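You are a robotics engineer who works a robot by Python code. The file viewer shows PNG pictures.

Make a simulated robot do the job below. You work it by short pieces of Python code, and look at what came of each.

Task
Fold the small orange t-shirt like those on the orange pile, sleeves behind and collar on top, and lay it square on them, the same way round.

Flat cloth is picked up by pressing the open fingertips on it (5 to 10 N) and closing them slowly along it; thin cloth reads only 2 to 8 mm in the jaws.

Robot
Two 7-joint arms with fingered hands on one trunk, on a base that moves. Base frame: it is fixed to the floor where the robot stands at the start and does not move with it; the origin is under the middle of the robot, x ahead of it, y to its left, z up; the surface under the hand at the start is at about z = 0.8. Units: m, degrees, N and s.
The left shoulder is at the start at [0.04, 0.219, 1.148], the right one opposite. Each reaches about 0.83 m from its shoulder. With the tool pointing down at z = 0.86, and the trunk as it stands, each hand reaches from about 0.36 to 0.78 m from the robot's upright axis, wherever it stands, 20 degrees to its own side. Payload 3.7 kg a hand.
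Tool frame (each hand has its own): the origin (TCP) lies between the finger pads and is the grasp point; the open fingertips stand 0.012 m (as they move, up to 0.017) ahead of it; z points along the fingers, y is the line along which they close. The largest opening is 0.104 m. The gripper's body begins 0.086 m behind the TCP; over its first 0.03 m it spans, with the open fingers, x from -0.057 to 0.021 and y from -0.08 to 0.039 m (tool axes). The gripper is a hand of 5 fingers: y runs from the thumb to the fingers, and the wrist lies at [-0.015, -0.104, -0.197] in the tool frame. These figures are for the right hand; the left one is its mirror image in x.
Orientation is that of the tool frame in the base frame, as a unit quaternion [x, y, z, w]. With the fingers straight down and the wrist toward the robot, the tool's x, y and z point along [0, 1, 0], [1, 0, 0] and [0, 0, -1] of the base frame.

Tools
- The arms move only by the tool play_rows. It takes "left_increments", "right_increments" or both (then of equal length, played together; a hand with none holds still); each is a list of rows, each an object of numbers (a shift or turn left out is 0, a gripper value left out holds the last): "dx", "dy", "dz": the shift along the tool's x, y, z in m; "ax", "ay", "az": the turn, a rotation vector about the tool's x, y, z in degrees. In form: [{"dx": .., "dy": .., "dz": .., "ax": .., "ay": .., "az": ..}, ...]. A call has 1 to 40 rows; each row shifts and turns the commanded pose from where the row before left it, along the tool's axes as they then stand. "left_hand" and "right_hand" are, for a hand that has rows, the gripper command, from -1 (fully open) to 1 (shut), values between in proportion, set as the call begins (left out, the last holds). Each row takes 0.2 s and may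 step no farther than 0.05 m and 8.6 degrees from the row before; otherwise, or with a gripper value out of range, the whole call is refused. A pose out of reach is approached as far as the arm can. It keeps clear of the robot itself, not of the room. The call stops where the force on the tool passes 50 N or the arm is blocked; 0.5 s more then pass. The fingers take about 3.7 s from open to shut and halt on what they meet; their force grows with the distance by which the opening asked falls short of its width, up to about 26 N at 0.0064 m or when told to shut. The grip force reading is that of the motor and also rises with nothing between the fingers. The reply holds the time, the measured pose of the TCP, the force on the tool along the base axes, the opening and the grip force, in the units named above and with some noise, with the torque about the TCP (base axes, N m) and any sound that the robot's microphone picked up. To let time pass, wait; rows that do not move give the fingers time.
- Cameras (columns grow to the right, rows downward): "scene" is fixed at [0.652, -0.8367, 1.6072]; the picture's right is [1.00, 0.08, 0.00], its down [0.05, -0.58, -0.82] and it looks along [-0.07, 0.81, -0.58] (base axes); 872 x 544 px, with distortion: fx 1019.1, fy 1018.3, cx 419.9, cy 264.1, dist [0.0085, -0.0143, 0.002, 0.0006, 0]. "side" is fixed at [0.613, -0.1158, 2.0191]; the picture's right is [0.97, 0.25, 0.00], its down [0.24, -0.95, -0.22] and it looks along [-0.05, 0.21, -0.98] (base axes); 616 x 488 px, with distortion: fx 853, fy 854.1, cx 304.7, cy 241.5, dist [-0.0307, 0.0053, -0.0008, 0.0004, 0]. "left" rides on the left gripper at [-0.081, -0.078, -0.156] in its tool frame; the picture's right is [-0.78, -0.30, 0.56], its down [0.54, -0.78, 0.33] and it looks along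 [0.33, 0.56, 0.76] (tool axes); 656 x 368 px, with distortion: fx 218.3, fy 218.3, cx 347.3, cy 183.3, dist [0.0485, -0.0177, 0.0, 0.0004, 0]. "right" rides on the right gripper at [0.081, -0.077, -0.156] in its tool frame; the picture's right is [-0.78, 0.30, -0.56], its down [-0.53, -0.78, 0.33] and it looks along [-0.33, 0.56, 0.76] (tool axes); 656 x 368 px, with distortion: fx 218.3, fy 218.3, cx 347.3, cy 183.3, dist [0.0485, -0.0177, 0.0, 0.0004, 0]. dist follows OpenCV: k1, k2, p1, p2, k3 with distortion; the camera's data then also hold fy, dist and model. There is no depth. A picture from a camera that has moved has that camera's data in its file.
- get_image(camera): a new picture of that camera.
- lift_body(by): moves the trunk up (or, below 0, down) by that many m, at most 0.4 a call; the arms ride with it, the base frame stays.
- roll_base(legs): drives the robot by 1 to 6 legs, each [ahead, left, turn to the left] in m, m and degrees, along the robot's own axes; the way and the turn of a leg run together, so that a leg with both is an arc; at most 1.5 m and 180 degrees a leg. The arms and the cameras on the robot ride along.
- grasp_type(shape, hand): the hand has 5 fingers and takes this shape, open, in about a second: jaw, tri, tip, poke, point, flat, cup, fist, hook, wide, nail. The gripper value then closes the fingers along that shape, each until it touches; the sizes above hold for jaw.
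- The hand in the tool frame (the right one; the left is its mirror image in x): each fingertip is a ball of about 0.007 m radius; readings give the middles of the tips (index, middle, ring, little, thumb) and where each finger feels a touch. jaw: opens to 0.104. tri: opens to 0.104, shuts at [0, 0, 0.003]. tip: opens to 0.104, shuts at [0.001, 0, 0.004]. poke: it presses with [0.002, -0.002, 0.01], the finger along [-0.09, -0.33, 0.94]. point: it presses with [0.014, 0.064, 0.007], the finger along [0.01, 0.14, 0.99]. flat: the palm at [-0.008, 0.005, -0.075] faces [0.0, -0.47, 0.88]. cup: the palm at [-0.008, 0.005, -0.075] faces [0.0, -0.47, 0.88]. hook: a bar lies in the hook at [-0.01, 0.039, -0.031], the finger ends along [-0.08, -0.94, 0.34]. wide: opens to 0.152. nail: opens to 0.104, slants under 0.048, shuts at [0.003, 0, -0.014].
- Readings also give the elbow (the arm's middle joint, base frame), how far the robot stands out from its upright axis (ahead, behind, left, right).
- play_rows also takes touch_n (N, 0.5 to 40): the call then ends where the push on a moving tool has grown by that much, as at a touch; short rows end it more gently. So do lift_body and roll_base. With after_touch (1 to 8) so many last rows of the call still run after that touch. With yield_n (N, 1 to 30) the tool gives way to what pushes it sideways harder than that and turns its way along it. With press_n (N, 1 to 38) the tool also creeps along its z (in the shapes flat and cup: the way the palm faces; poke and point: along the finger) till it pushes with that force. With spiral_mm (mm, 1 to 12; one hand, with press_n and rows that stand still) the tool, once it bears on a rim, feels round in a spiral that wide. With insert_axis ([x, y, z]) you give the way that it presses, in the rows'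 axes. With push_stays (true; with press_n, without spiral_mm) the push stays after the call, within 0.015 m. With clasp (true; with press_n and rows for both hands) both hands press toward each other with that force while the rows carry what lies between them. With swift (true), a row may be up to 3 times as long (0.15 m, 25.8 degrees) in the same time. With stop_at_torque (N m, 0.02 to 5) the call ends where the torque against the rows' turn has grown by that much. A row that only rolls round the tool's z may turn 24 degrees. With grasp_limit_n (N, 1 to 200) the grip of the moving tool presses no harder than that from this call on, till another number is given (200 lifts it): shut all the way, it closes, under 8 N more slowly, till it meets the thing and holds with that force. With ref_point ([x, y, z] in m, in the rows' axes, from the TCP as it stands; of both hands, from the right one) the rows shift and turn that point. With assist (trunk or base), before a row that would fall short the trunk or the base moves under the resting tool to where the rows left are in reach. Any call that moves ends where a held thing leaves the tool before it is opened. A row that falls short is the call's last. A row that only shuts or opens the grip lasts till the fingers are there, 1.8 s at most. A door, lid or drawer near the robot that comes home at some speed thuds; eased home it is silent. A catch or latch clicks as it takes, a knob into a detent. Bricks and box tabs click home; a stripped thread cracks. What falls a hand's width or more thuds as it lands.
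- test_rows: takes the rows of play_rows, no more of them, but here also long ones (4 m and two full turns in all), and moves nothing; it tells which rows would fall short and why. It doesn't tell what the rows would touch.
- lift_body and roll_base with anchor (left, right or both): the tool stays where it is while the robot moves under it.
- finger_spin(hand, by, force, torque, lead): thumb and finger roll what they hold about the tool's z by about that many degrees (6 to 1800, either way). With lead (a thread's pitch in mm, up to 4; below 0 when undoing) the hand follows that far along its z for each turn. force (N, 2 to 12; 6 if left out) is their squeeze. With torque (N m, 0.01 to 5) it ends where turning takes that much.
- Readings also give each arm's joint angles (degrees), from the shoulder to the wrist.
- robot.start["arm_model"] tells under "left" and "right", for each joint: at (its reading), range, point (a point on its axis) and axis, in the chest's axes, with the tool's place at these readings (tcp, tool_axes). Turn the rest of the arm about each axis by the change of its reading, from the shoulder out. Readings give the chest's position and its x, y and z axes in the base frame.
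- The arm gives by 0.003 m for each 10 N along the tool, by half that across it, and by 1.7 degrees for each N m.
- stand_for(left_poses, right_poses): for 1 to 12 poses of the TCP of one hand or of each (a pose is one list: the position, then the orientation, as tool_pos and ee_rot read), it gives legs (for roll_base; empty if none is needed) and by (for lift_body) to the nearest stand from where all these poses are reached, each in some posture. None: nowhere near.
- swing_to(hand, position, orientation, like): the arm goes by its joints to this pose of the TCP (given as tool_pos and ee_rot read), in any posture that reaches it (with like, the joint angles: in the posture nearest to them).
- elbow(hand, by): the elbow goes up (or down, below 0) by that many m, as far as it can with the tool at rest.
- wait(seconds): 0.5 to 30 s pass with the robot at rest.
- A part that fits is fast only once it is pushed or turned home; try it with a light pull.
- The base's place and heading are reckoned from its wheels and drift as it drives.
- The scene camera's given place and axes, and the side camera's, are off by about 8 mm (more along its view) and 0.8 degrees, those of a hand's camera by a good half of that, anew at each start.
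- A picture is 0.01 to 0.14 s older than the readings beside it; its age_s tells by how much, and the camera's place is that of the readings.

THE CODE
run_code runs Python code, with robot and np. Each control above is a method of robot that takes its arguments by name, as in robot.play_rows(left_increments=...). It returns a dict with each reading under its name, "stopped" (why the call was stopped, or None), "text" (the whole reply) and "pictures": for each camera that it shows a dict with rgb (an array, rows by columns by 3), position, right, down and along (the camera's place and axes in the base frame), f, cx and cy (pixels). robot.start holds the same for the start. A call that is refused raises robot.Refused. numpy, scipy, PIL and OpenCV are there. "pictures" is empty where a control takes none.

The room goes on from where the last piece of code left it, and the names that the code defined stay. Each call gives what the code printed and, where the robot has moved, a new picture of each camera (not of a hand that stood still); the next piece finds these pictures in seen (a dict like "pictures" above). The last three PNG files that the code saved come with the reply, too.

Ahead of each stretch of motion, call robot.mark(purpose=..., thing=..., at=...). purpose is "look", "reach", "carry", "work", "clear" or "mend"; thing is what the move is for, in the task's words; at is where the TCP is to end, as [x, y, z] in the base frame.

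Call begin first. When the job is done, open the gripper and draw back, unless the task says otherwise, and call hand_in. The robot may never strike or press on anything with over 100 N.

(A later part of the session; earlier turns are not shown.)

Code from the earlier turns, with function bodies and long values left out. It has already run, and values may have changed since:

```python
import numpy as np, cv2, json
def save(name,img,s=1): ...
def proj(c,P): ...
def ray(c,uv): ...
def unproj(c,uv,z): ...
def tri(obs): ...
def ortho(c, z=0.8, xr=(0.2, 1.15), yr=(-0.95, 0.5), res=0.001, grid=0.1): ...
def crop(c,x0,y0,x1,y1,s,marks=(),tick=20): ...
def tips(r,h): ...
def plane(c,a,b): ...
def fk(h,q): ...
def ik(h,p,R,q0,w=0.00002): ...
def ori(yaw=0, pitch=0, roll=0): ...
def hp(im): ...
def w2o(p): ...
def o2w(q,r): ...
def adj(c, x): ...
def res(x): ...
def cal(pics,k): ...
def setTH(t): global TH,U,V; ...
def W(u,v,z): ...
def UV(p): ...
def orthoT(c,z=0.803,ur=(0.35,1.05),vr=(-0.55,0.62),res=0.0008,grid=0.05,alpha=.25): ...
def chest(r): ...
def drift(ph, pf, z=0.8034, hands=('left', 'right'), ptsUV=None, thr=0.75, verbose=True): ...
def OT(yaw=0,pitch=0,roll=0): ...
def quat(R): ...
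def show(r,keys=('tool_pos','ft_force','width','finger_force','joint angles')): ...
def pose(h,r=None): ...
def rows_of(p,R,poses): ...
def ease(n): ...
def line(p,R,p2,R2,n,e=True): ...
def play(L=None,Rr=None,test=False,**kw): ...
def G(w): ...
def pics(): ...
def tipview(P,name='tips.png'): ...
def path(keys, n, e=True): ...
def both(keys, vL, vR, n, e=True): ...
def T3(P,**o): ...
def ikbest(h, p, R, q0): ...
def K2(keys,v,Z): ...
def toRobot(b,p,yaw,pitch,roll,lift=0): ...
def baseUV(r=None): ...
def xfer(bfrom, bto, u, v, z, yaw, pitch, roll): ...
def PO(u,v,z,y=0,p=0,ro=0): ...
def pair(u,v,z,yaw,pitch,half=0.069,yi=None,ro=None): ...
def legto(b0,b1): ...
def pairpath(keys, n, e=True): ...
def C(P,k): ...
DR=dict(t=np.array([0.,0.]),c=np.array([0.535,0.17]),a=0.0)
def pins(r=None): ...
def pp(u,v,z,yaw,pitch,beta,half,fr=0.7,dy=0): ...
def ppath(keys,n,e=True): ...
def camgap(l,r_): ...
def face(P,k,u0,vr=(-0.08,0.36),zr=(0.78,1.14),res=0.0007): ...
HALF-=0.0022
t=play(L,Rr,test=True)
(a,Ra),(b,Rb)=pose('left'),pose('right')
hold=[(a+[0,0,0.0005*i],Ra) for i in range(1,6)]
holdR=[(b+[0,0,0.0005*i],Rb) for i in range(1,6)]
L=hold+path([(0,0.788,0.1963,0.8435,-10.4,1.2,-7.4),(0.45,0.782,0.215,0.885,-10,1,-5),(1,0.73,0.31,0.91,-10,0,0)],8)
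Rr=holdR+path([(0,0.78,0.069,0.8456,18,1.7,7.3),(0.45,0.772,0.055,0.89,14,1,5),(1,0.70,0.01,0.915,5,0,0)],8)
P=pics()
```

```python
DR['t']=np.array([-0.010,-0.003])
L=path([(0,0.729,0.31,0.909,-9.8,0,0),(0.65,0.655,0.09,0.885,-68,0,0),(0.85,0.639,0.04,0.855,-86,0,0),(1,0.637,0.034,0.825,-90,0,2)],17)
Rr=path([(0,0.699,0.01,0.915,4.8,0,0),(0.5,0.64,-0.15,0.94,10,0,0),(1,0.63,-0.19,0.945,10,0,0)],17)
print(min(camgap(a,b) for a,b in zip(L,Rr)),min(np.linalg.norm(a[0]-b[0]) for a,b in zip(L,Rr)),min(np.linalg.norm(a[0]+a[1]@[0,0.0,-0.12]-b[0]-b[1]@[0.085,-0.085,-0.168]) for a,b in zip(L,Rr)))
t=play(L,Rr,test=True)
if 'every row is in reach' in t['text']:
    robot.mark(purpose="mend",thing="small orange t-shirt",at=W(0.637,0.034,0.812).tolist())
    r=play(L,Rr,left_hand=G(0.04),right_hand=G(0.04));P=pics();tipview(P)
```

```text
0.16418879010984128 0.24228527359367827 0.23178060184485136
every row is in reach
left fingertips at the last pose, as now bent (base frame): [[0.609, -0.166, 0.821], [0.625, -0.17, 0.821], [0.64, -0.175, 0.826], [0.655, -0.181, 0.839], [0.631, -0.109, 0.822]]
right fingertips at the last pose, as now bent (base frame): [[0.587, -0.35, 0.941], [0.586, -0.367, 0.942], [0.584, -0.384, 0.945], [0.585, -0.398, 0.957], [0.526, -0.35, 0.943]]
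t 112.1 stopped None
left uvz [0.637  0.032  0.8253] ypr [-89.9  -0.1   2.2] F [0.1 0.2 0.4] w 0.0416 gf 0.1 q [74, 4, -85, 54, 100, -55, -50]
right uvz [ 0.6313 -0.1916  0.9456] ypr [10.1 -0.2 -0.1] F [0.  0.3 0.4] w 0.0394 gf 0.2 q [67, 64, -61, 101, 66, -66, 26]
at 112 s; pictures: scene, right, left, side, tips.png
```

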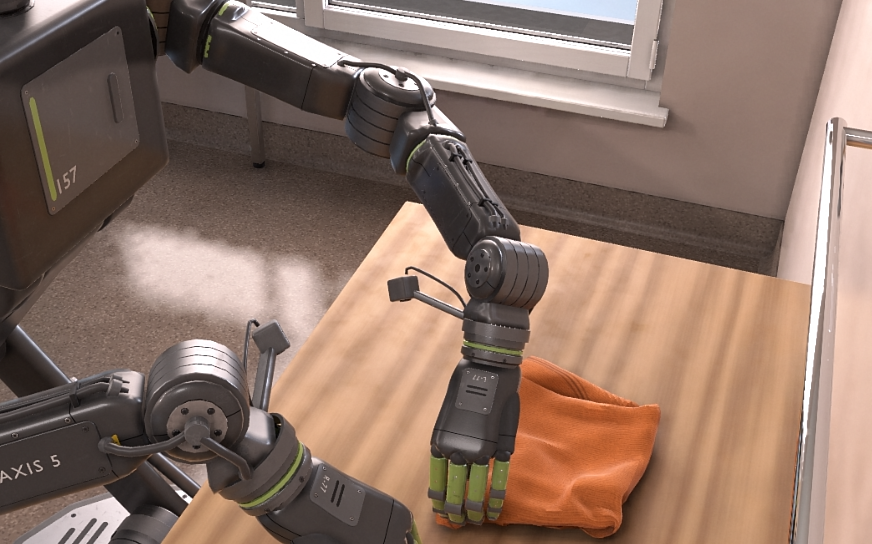

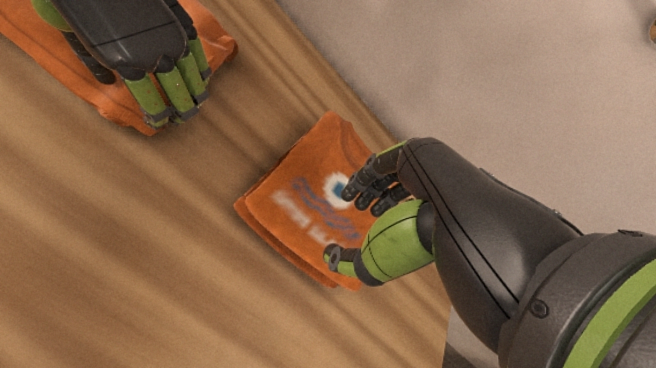

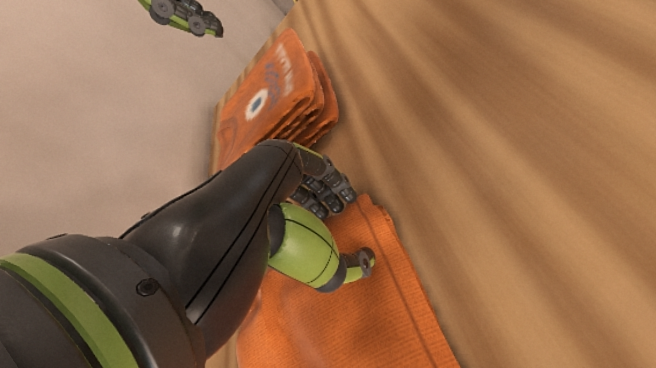

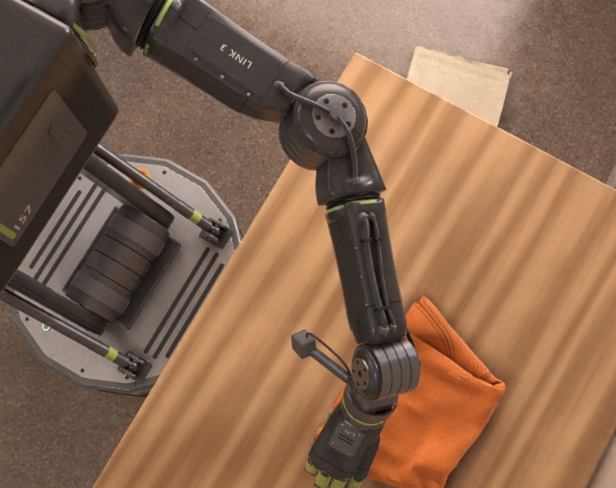

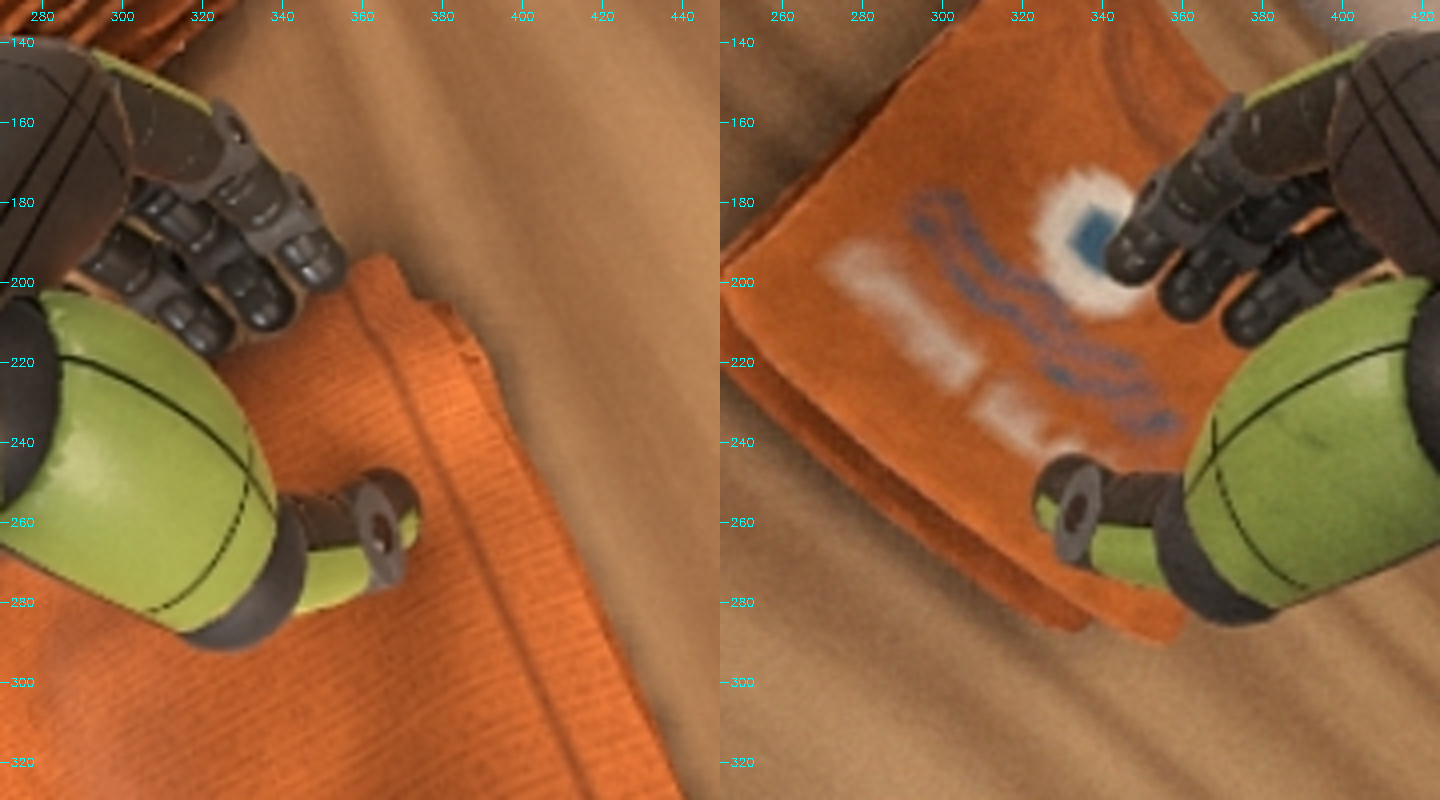

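```python
r=play(line(*pose('left'),W(0.634,0.036,0.817),OT(-90,0.5,2),2))
r=robot.play_rows(left_increments=[{}]*5,press_n=6.5);show(r)
r=robot.play_rows(left_increments=[{}]*8,press_n=6.5,left_hand=1);show(r)
a,Ra=pose('left')
r=play(path([(0,*UV(a),-90,0.5,2),(0.5,0.636,0.04,0.845,-90,0,1),(1,0.655,0.06,0.89,-88,0,0)],7));print(r['left_fingertips']);P=pics();tipview(P)
```

```text
t 112.8 stopped None
left uvz [0.6346 0.0368 0.8174] ypr [-90.    0.4   1.8] F [-0.1 -0.1  0.2] w 0.0416 gf 0.1 q [73, 5, -85, 55, 101, -55, -50]
right uvz [ 0.6313 -0.1914  0.9456] ypr [10.1 -0.2 -0.1] F [0.  0.2 0.3] w 0.0394 gf 0.0 q [67, 64, -61, 101, 66, -66, 26]
t 114.0 stopped None
left uvz [0.6343 0.0363 0.8142] ypr [-90.    0.3   1.9] F [-0.7 -0.2  6.3] w 0.0397 gf 0.2 q [72, 5, -85, 54, 100, -55, -51]
right uvz [ 0.6312 -0.1916  0.9456] ypr [10.1 -0.2 -0.1] F [0.2 0.1 0.5] w 0.0394 gf 0.0 q [67, 64, -61, 101, 66, -66, 26]
t 118.0 stopped None
left uvz [0.6341 0.036  0.8129] ypr [-90.    0.5   2. ] F [0.  0.7 6.4] w 0.0 gf 26.0 q [72, 5, -84, 54, 100, -55, -51]
right uvz [ 0.631  -0.1917  0.9454] ypr [10.1 -0.2 -0.1] F [0.2 0.4 0.2] w 0.0394 gf 0.0 q [67, 64, -61, 101, 66, -66, 26]
t 119.8 stopped None
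left uvz [0.6556 0.0608 0.8871] ypr [-88.2  -0.1  -0.1] F [0.  0.  0.3] w 0.0 gf 26.4 q [79, 7, -80, 54, 102, -64, -48]
right uvz [ 0.6312 -0.1916  0.9453] ypr [10.1 -0.2 -0.1] F [0.  0.3 0.3] w 0.0394 gf 0.1 q [67, 64, -61, 102, 66, -66, 26]
[[-0.0071, 0.0027, 0.0043], [0.0134, 0.0019, 0.0054], [0.0273, 0.0007, -0.0007], [0.0432, 0.0027, -0.0115], [0.0007, -0.0133, 0.0033]]
at 120 s; pictures: scene, left, side, tips.png
```

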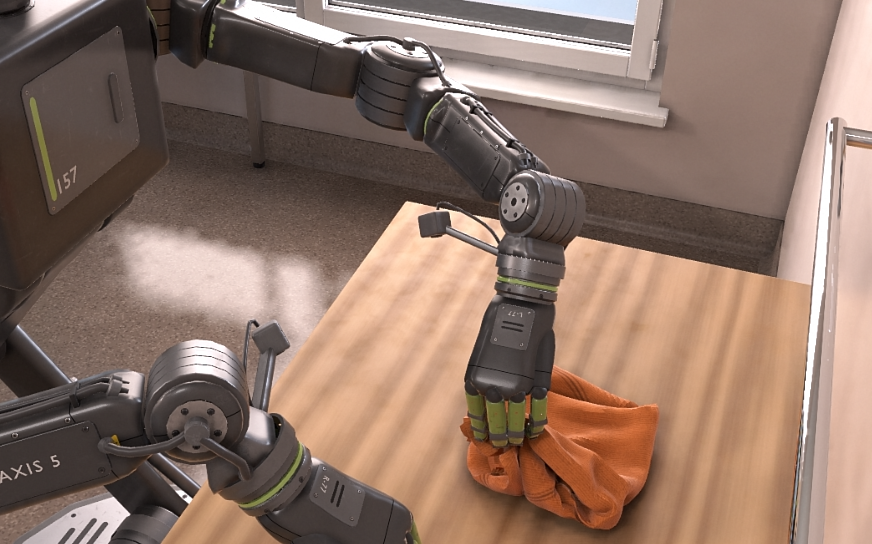

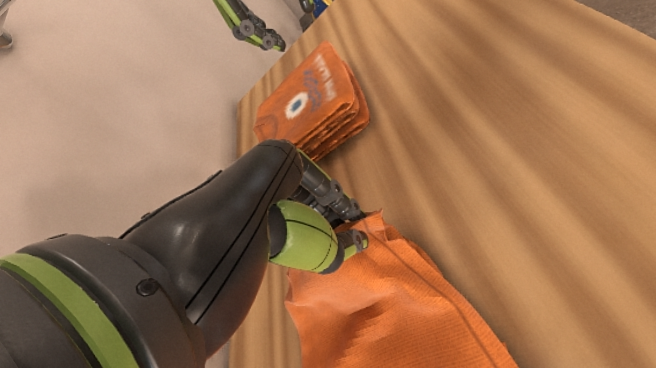

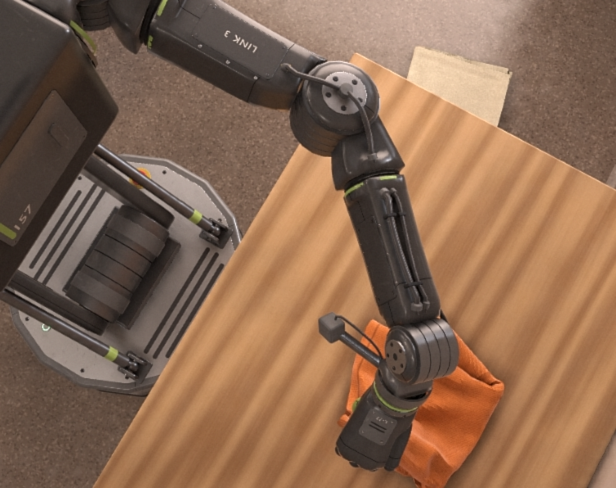

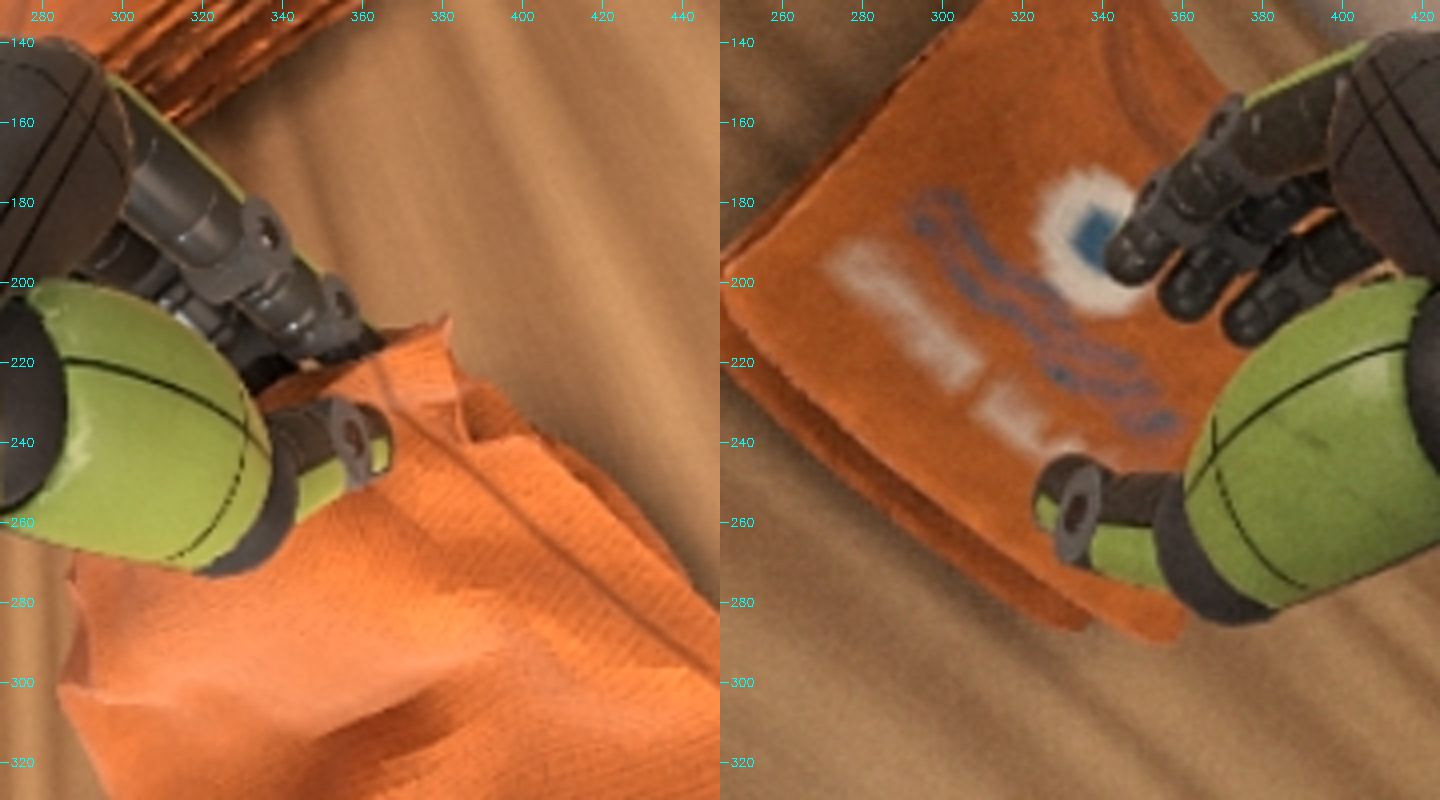

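```python
save('a.png',crop(P['scene'],440,390,680,544,5.5));save('b.png',crop(P['right'],40,0,280,170,5))
```

```text
at 120 s; pictures: a.png, b.png
```

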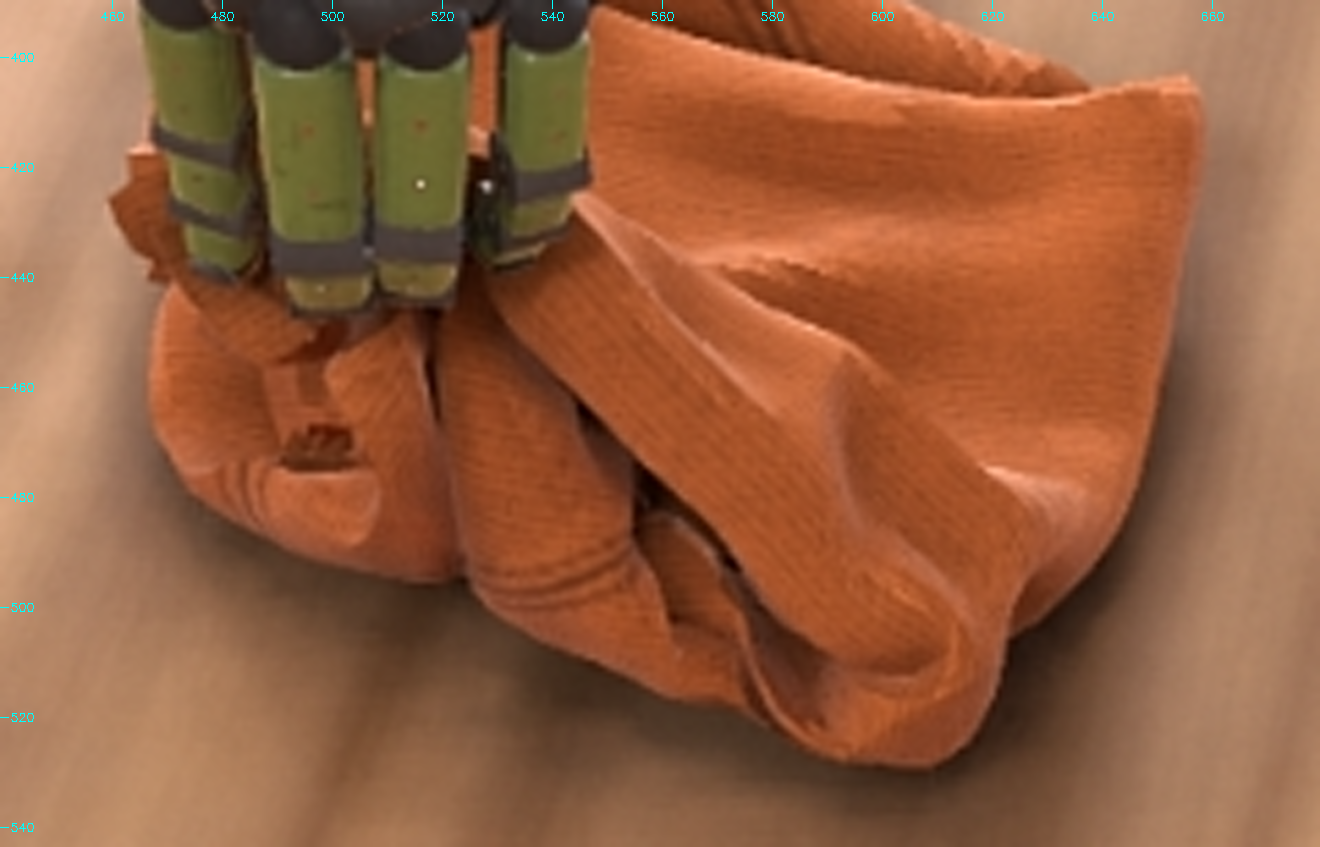

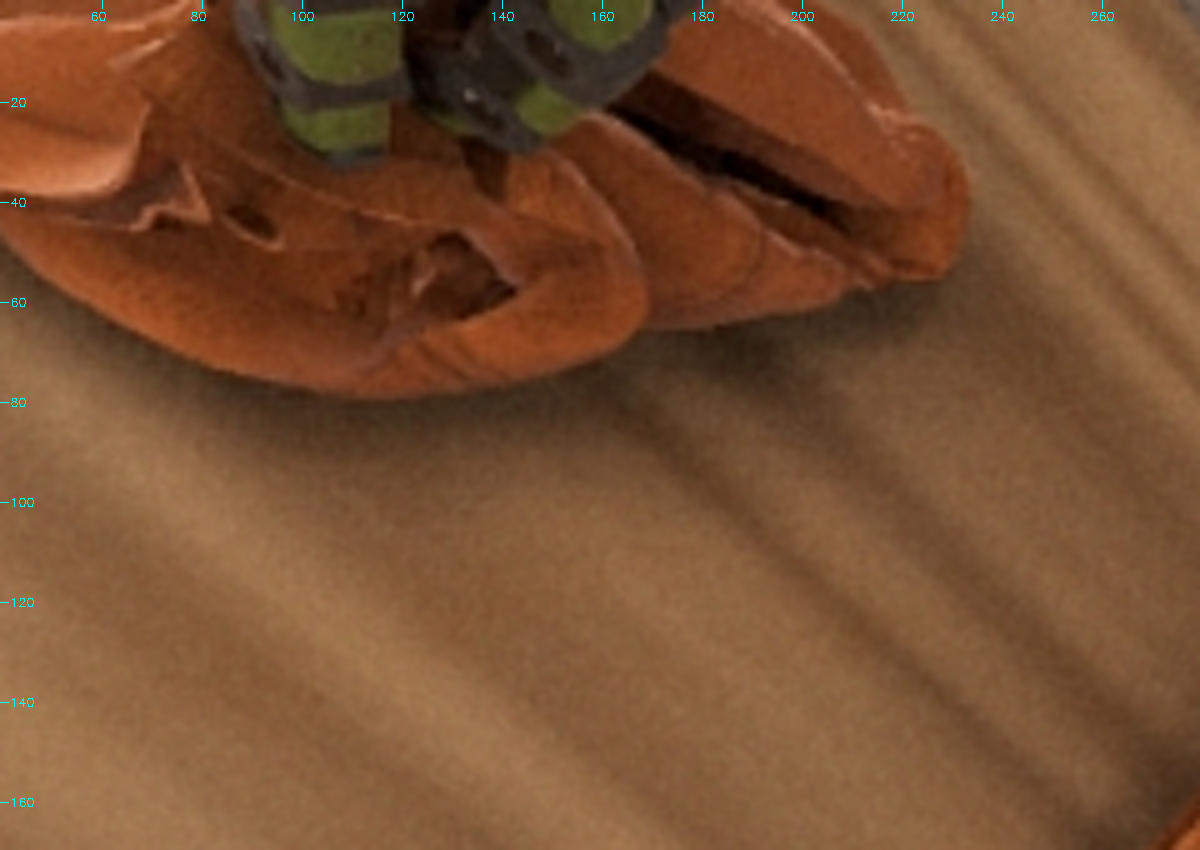

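```python
robot.mark(purpose="mend",thing="small orange t-shirt",at=W(0.632,0.03,0.835).tolist())
r=play(path([(0,0.6556,0.0608,0.887,-88,0,0),(1,0.632,0.03,0.832,-88,0,0)],6))
a,Ra=pose('left');b,Rb=pose('right')
L=[(a,Ra)]*4+path([(0,*UV(a),-88,0,0),(0.25,0.632,0.045,0.885,-86,0,0),(1,0.66,0.42,0.915,-50,0,0)],17)
Rr=[(b,Rb)]*7+path([(0,0.631,-0.192,0.945,10,0,0),(0.6,0.60,0.03,0.925,55,0,-3),(1,0.595,0.15,0.89,85,0,-6)],14)
print(min(camgap(x,y) for x,y in zip(L,Rr)),min(np.linalg.norm(x[0]-y[0]) for x,y in zip(L,Rr)))
t=play(L,Rr,test=True)
if 'every row is in reach' in t['text']:
    robot.mark(purpose="mend",thing="small orange t-shirt",at=W(0.605,0.205,0.82).tolist())
    r=play(L,Rr,left_hand=G(0.045),right_hand=G(0.045));P=pics()
    save('o1.png',np.hstack([orthoT(C(P,k),z,(0.5,0.88),(-0.06,0.36),0.0006) for k,z in(('side',0.812),('right',0.812))]))
```

```text
t 121.4 stopped None
left uvz [0.6314 0.0294 0.8316] ypr [-87.8  -0.2  -0. ] F [0.  0.3 0.2] w 0.0 gf 25.7 q [74, 4, -84, 55, 99, -57, -46]
right uvz [ 0.6312 -0.1917  0.9453] ypr [10.1 -0.2 -0.1] F [0.  0.3 0.1] w 0.0394 gf 0.0 q [67, 64, -61, 102, 66, -66, 26]
0.21415819578557374 0.16281570688320451
every row is in reach
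left fingertips at the last pose, as now bent (base frame): [[0.744, 0.223, 0.91], [0.761, 0.232, 0.909], [0.773, 0.24, 0.914], [0.789, 0.245, 0.926], [0.743, 0.24, 0.91]]
right fingertips at the last pose, as now bent (base frame): [[0.617, 0.013, 0.886], [0.633, 0.007, 0.888], [0.649, 0.002, 0.893], [0.662, 0.0, 0.907], [0.603, -0.04, 0.887]]
t 127.7 stopped None
left uvz [0.6607 0.4204 0.9139] ypr [-50.    0.2   0.1] F [ 0.1 -0.2  0.3] w 0.0449 gf 0.0 q [79, 57, -80, 80, 103, -57, -33]
right uvz [0.5939 0.1507 0.8903] ypr [85.1  0.2 -5.9] F [0.  0.3 0.4] w 0.044 gf 0.0 q [69, 23, -70, 88, 81, -64, -29]
at 128 s; pictures: scene, right, left, side, o1.png
```

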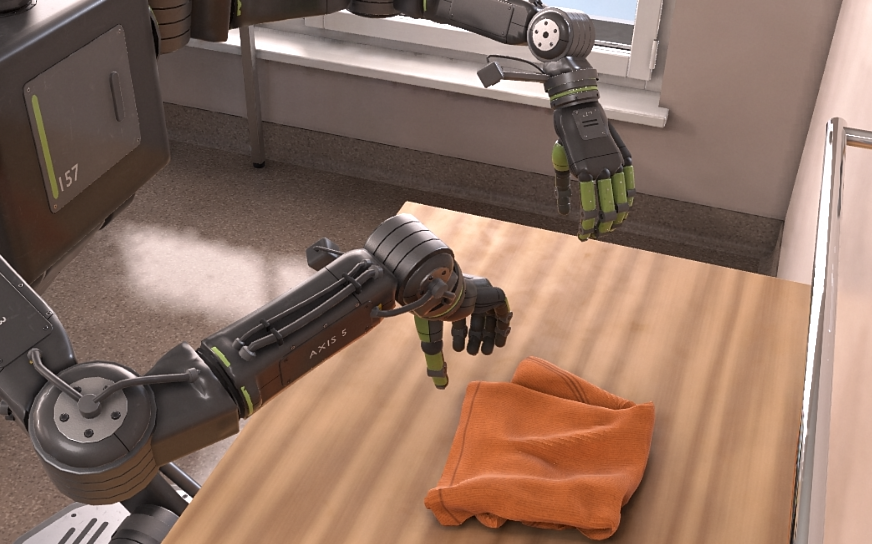

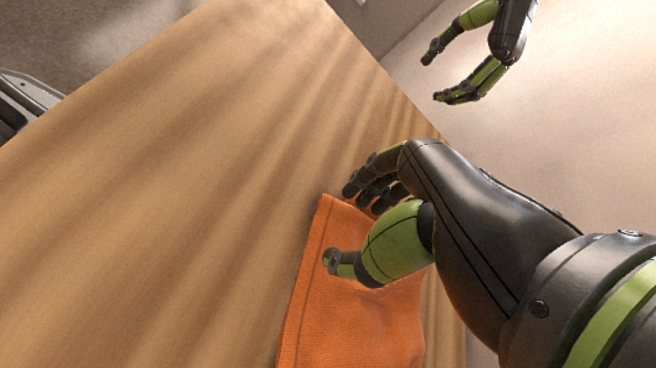

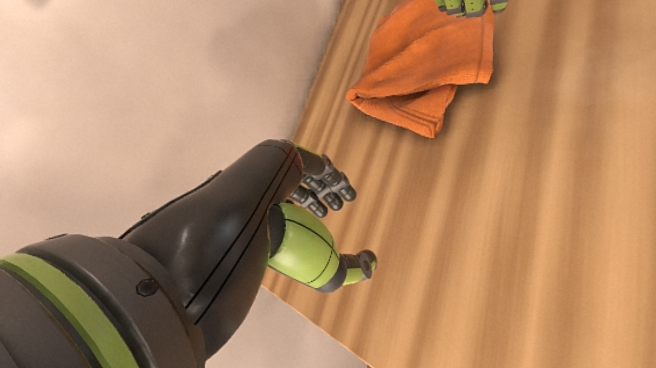

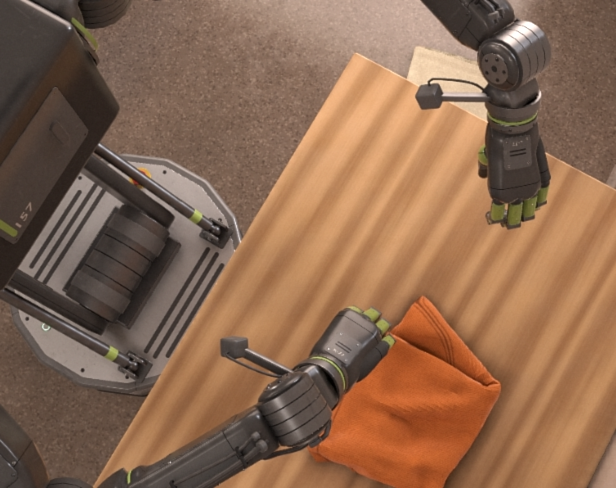

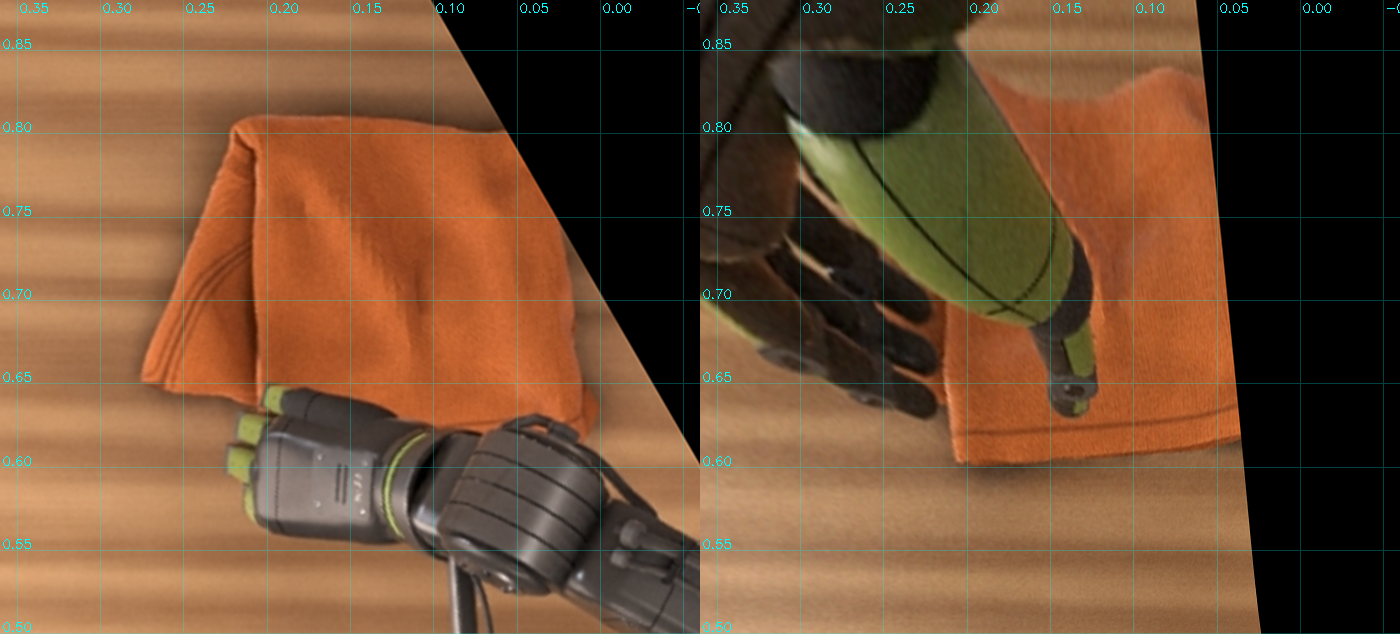

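```python
save('a.png',crop(P['left'],400,20,520,150,8));save('b.png',crop(P['right'],280,170,400,290,8));save('c.png',crop(P['scene'],440,345,580,440,8))
T3(P,right=(323,193),left=(489,83),scene=(471,381))
```

```text
[0.6001 0.2069 0.8101] [[-2.9, -1.7], [-2.5, -1.2], [1.1, 0.0]]
at 128 s; pictures: a.png, b.png, c.png
```

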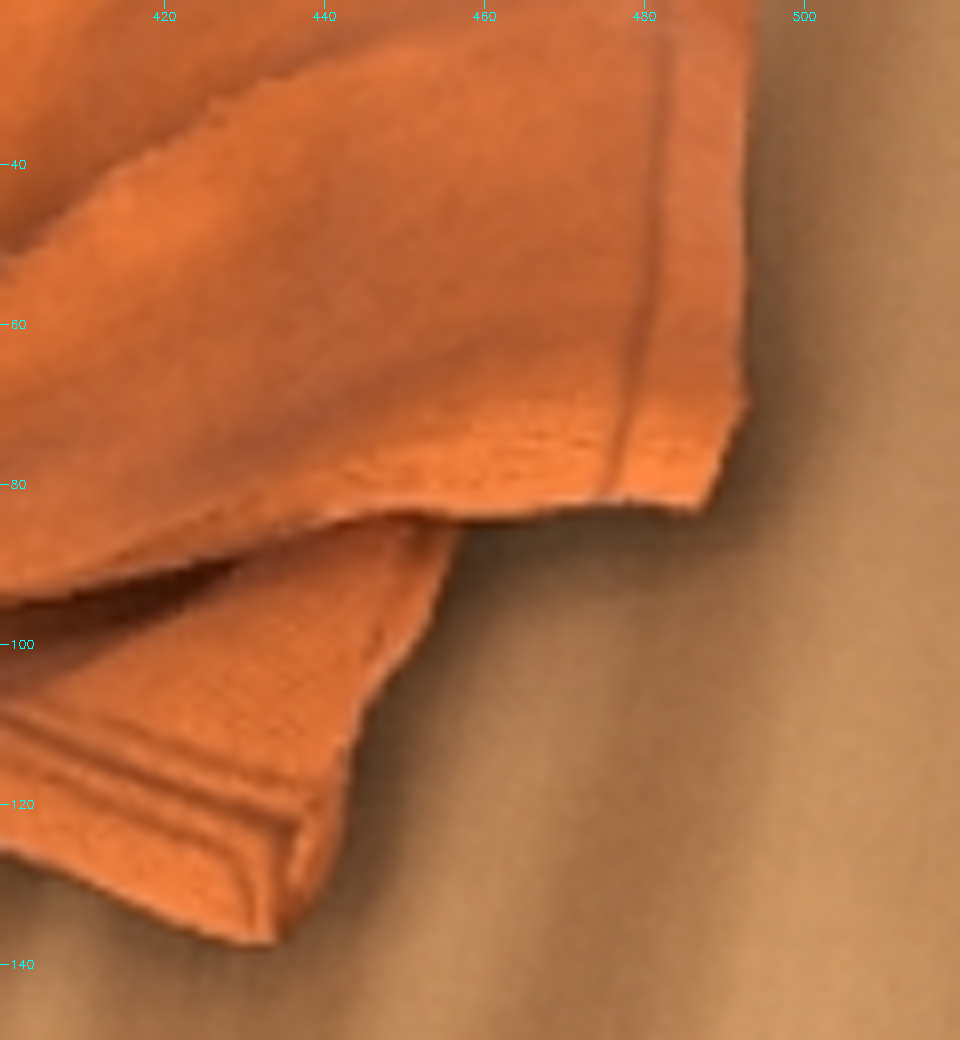

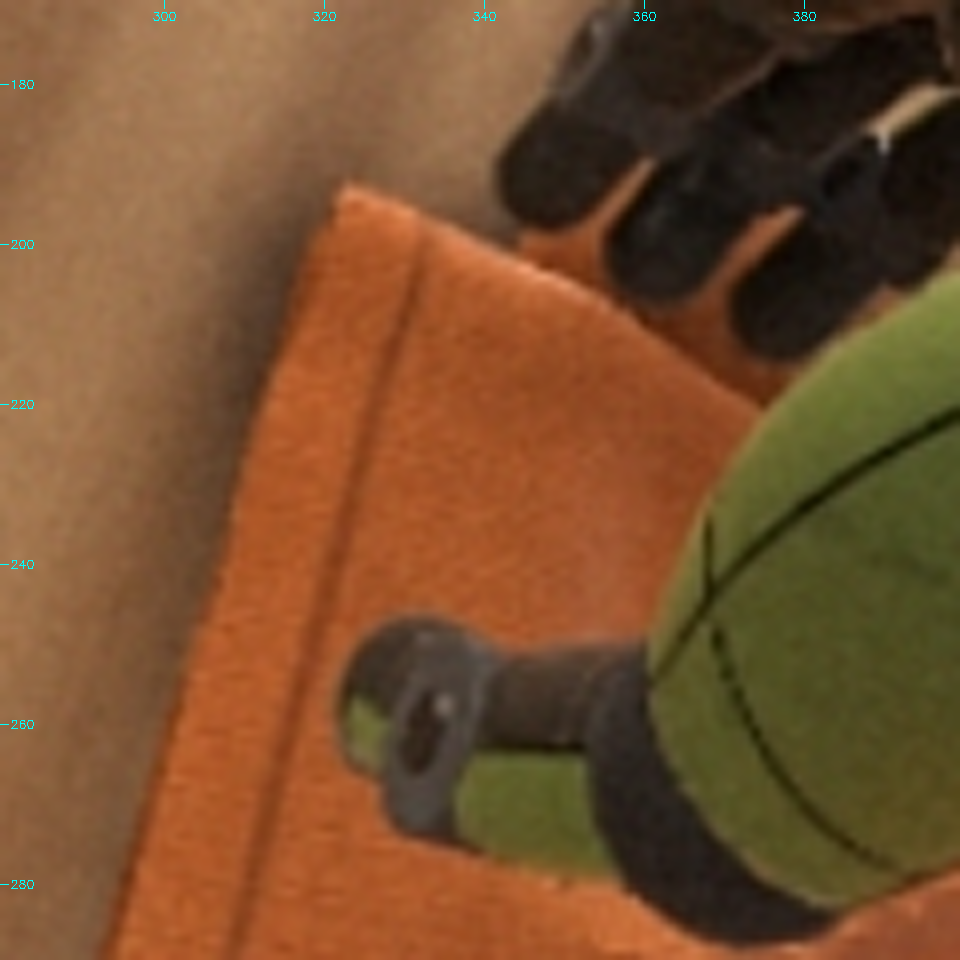

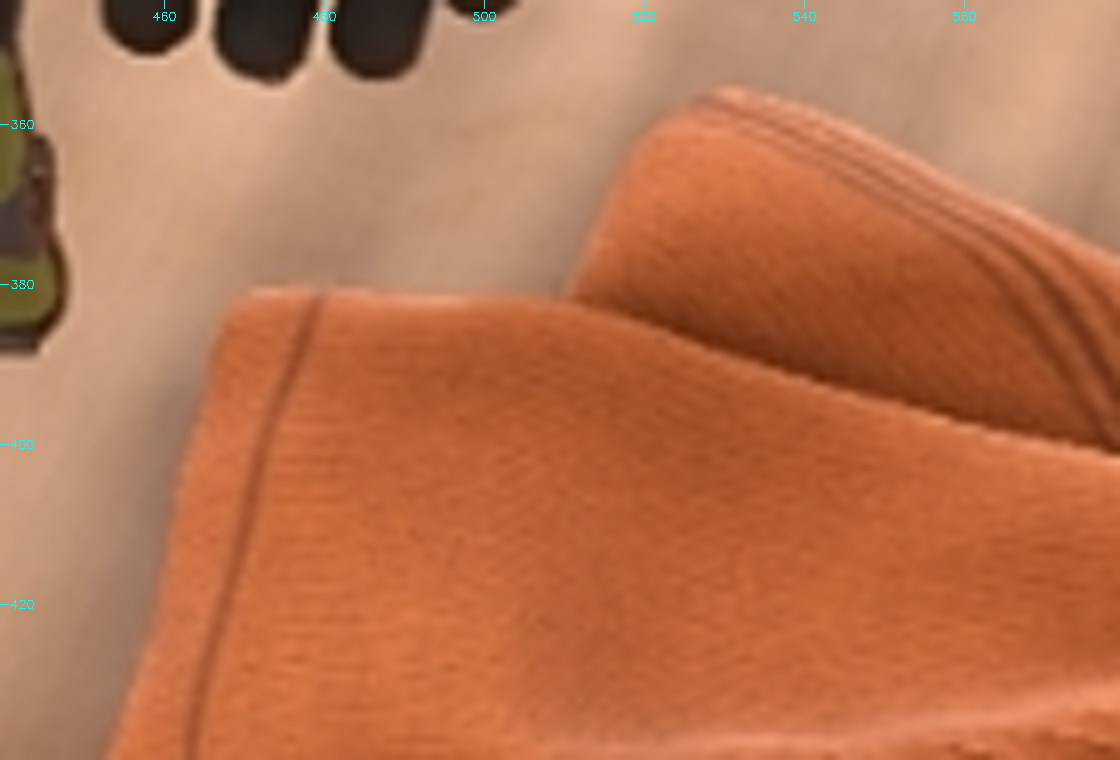

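```python
Rr=path([(0,0.594,0.1507,0.89,85,0,-6),(0.55,0.609,0.19,0.85,90,0,-8),(1,0.611,0.193,0.8175,90,0,-8)],9)
r=play(None,Rr)
r=robot.play_rows(right_increments=[{}]*7,right_hand=1);show(r)
r=play(None,path([(0,0.611,0.193,0.8175,90,0,-8),(1,0.62,0.185,0.872,90,0,-4)],6));print(r['right_fingertips']);P=pics();tipview(P);save('a.png',crop(P['left'],340,0,540,160,5))
```

```text
t 130.5 stopped None
left uvz [0.6603 0.4206 0.9135] ypr [-50.    0.2  -0. ] F [0.  0.  0.1] w 0.0449 gf 0.0 q [79, 57, -80, 80, 103, -57, -33]
right uvz [0.6114 0.1928 0.8167] ypr [90.1 -0.2 -7.9] F [0.  0.2 0.7] w 0.0458 gf 0.1 q [64, 13, -74, 74, 80, -57, -42]
t 133.9 stopped None
left uvz [0.6603 0.4204 0.9135] ypr [-50.    0.2   0.1] F [0.  0.  0.3] w 0.0449 gf 0.0 q [79, 57, -80, 80, 103, -57, -33]
right uvz [0.6117 0.1923 0.8174] ypr [90.1 -0.2 -7.9] F [ 0.2 -0.3  2.9] w 0.0 gf 26.2 q [64, 13, -74, 74, 80, -58, -42]
t 135.6 stopped None
left uvz [0.6603 0.4206 0.9135] ypr [-50.    0.2   0.1] F [-0.   0.1  0.2] w 0.0449 gf 0.1 q [79, 57, -80, 80, 103, -57, -33]
right uvz [0.6195 0.1849 0.8716] ypr [90.  -0.  -3.9] F [0.2 0.3 0.1] w 0.0 gf 26.2 q [69, 13, -70, 72, 86, -65, -41]
[[0.007, 0.0035, 0.0043], [-0.0125, 0.0053, 0.005], [-0.0285, -0.0003, 0.0008], [-0.0433, 0.0018, -0.0112], [-0.001, -0.0123, 0.0039]]
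at 136 s; pictures: scene, right, side, tips.png, a.png
```

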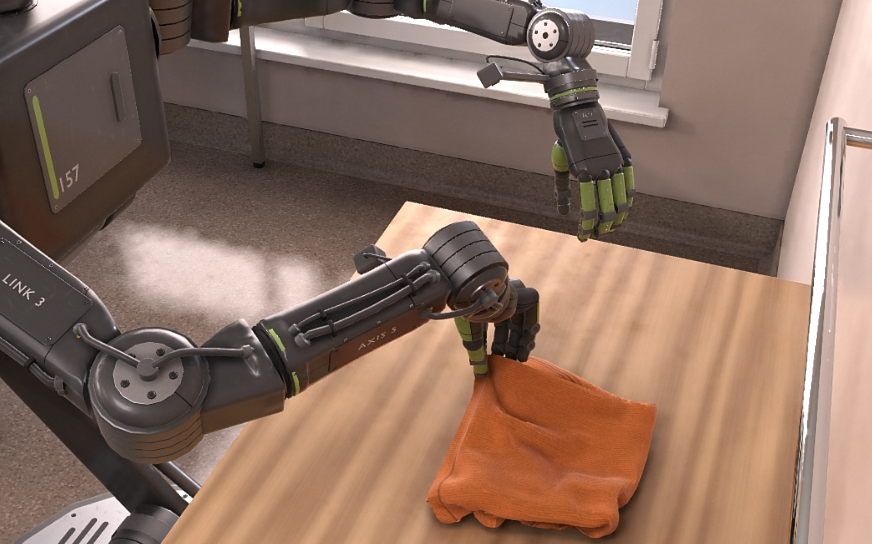

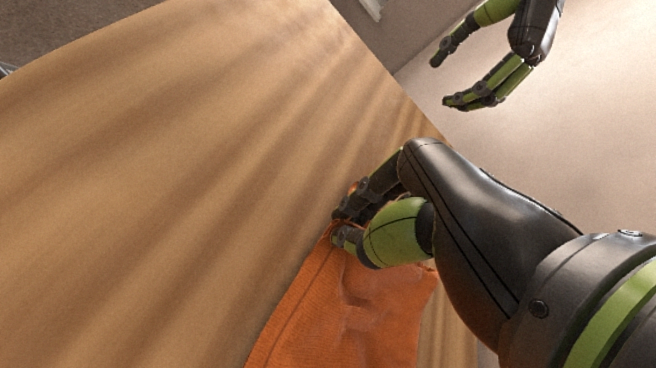

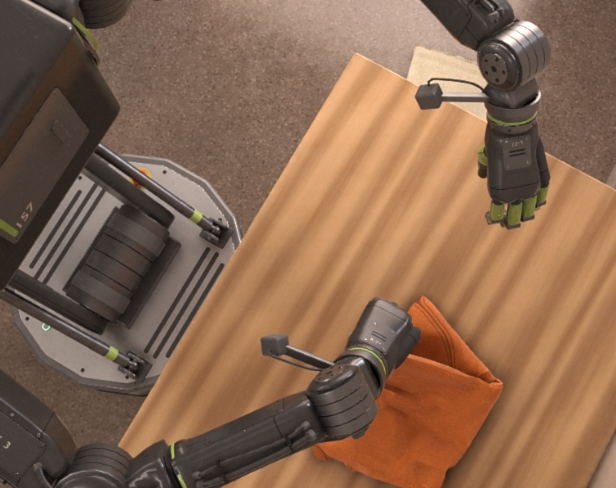

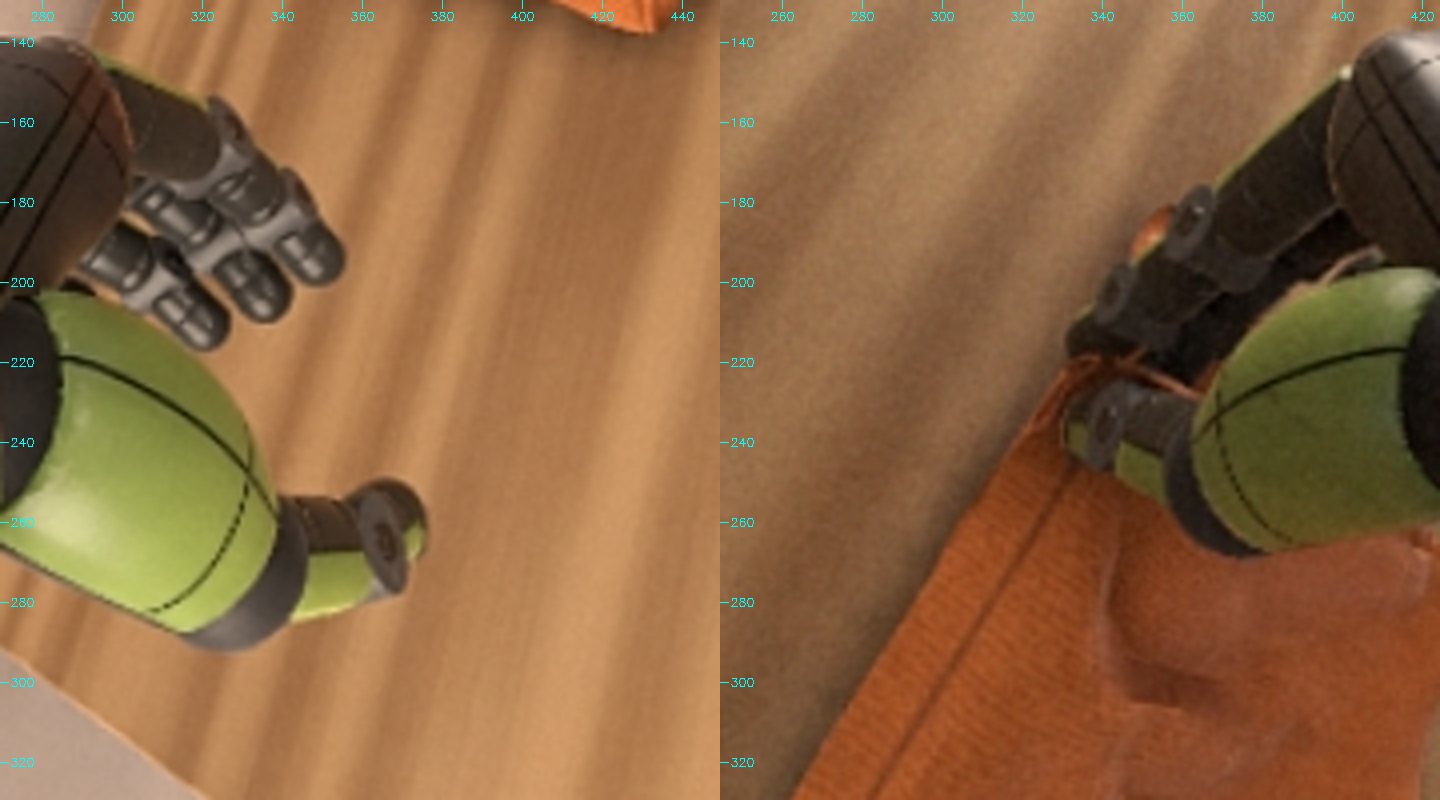

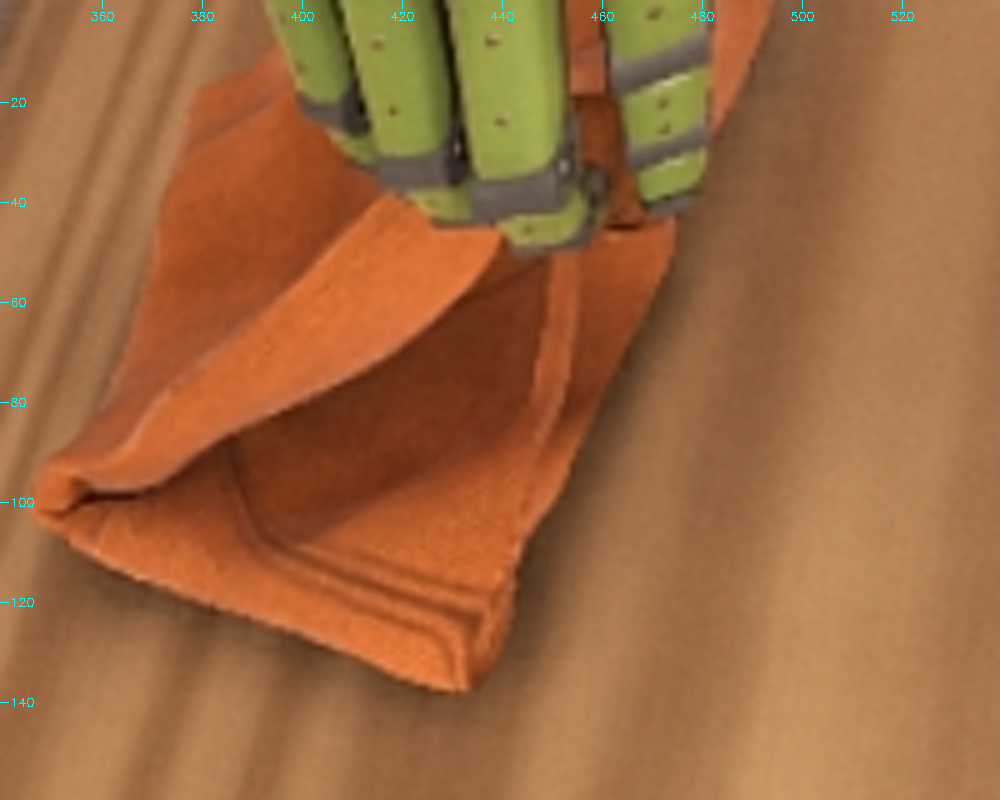

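```python
Rr=path([(0,0.6195,0.185,0.872,90,0,-4),(0.5,0.67,0.14,0.93,88,0,0),(1,0.735,0.075,0.945,85,0,0)],11)
L=path([(0,0.66,0.4206,0.9135,-50,0,0),(1,0.665,0.32,0.89,-75,0,0)],11)
robot.mark(purpose="mend",thing="small orange t-shirt",at=Rr[-1][0].tolist())
t=play(L,Rr,test=True)
if 'every row is in reach' in t['text']:
    r=play(L,Rr);P=pics()
    save('o1.png',np.hstack([orthoT(C(P,k),z,(0.5,0.88),(-0.06,0.36),0.0006) for k,z in(('side',0.808),('left',0.804))]))
```

```text
every row is in reach
left fingertips at the last pose, as now bent (base frame): [[0.72, 0.1, 0.886], [0.737, 0.1, 0.886], [0.754, 0.1, 0.889], [0.768, 0.098, 0.902], [0.726, 0.161, 0.887]]
right fingertips at the last pose, as now bent (base frame): [[0.723, -0.118, 0.941], [0.741, -0.124, 0.941], [0.754, -0.134, 0.945], [0.769, -0.137, 0.958], [0.725, -0.136, 0.941]]
t 138.5 stopped None
left uvz [0.6645 0.3197 0.8904] ypr [-74.8   0.2  -0.3] F [ 0.1 -0.2  0.1] w 0.0449 gf 0.0 q [78, 42, -79, 71, 110, -65, -53]
right uvz [0.7366 0.0744 0.9453] ypr [85.   0.  -0.1] F [0.  0.2 0.2] w 0.0 gf 26.2 q [85, 3, -61, 20, 96, -82, -72]
at 139 s; pictures: scene, right, left, side, o1.png
```

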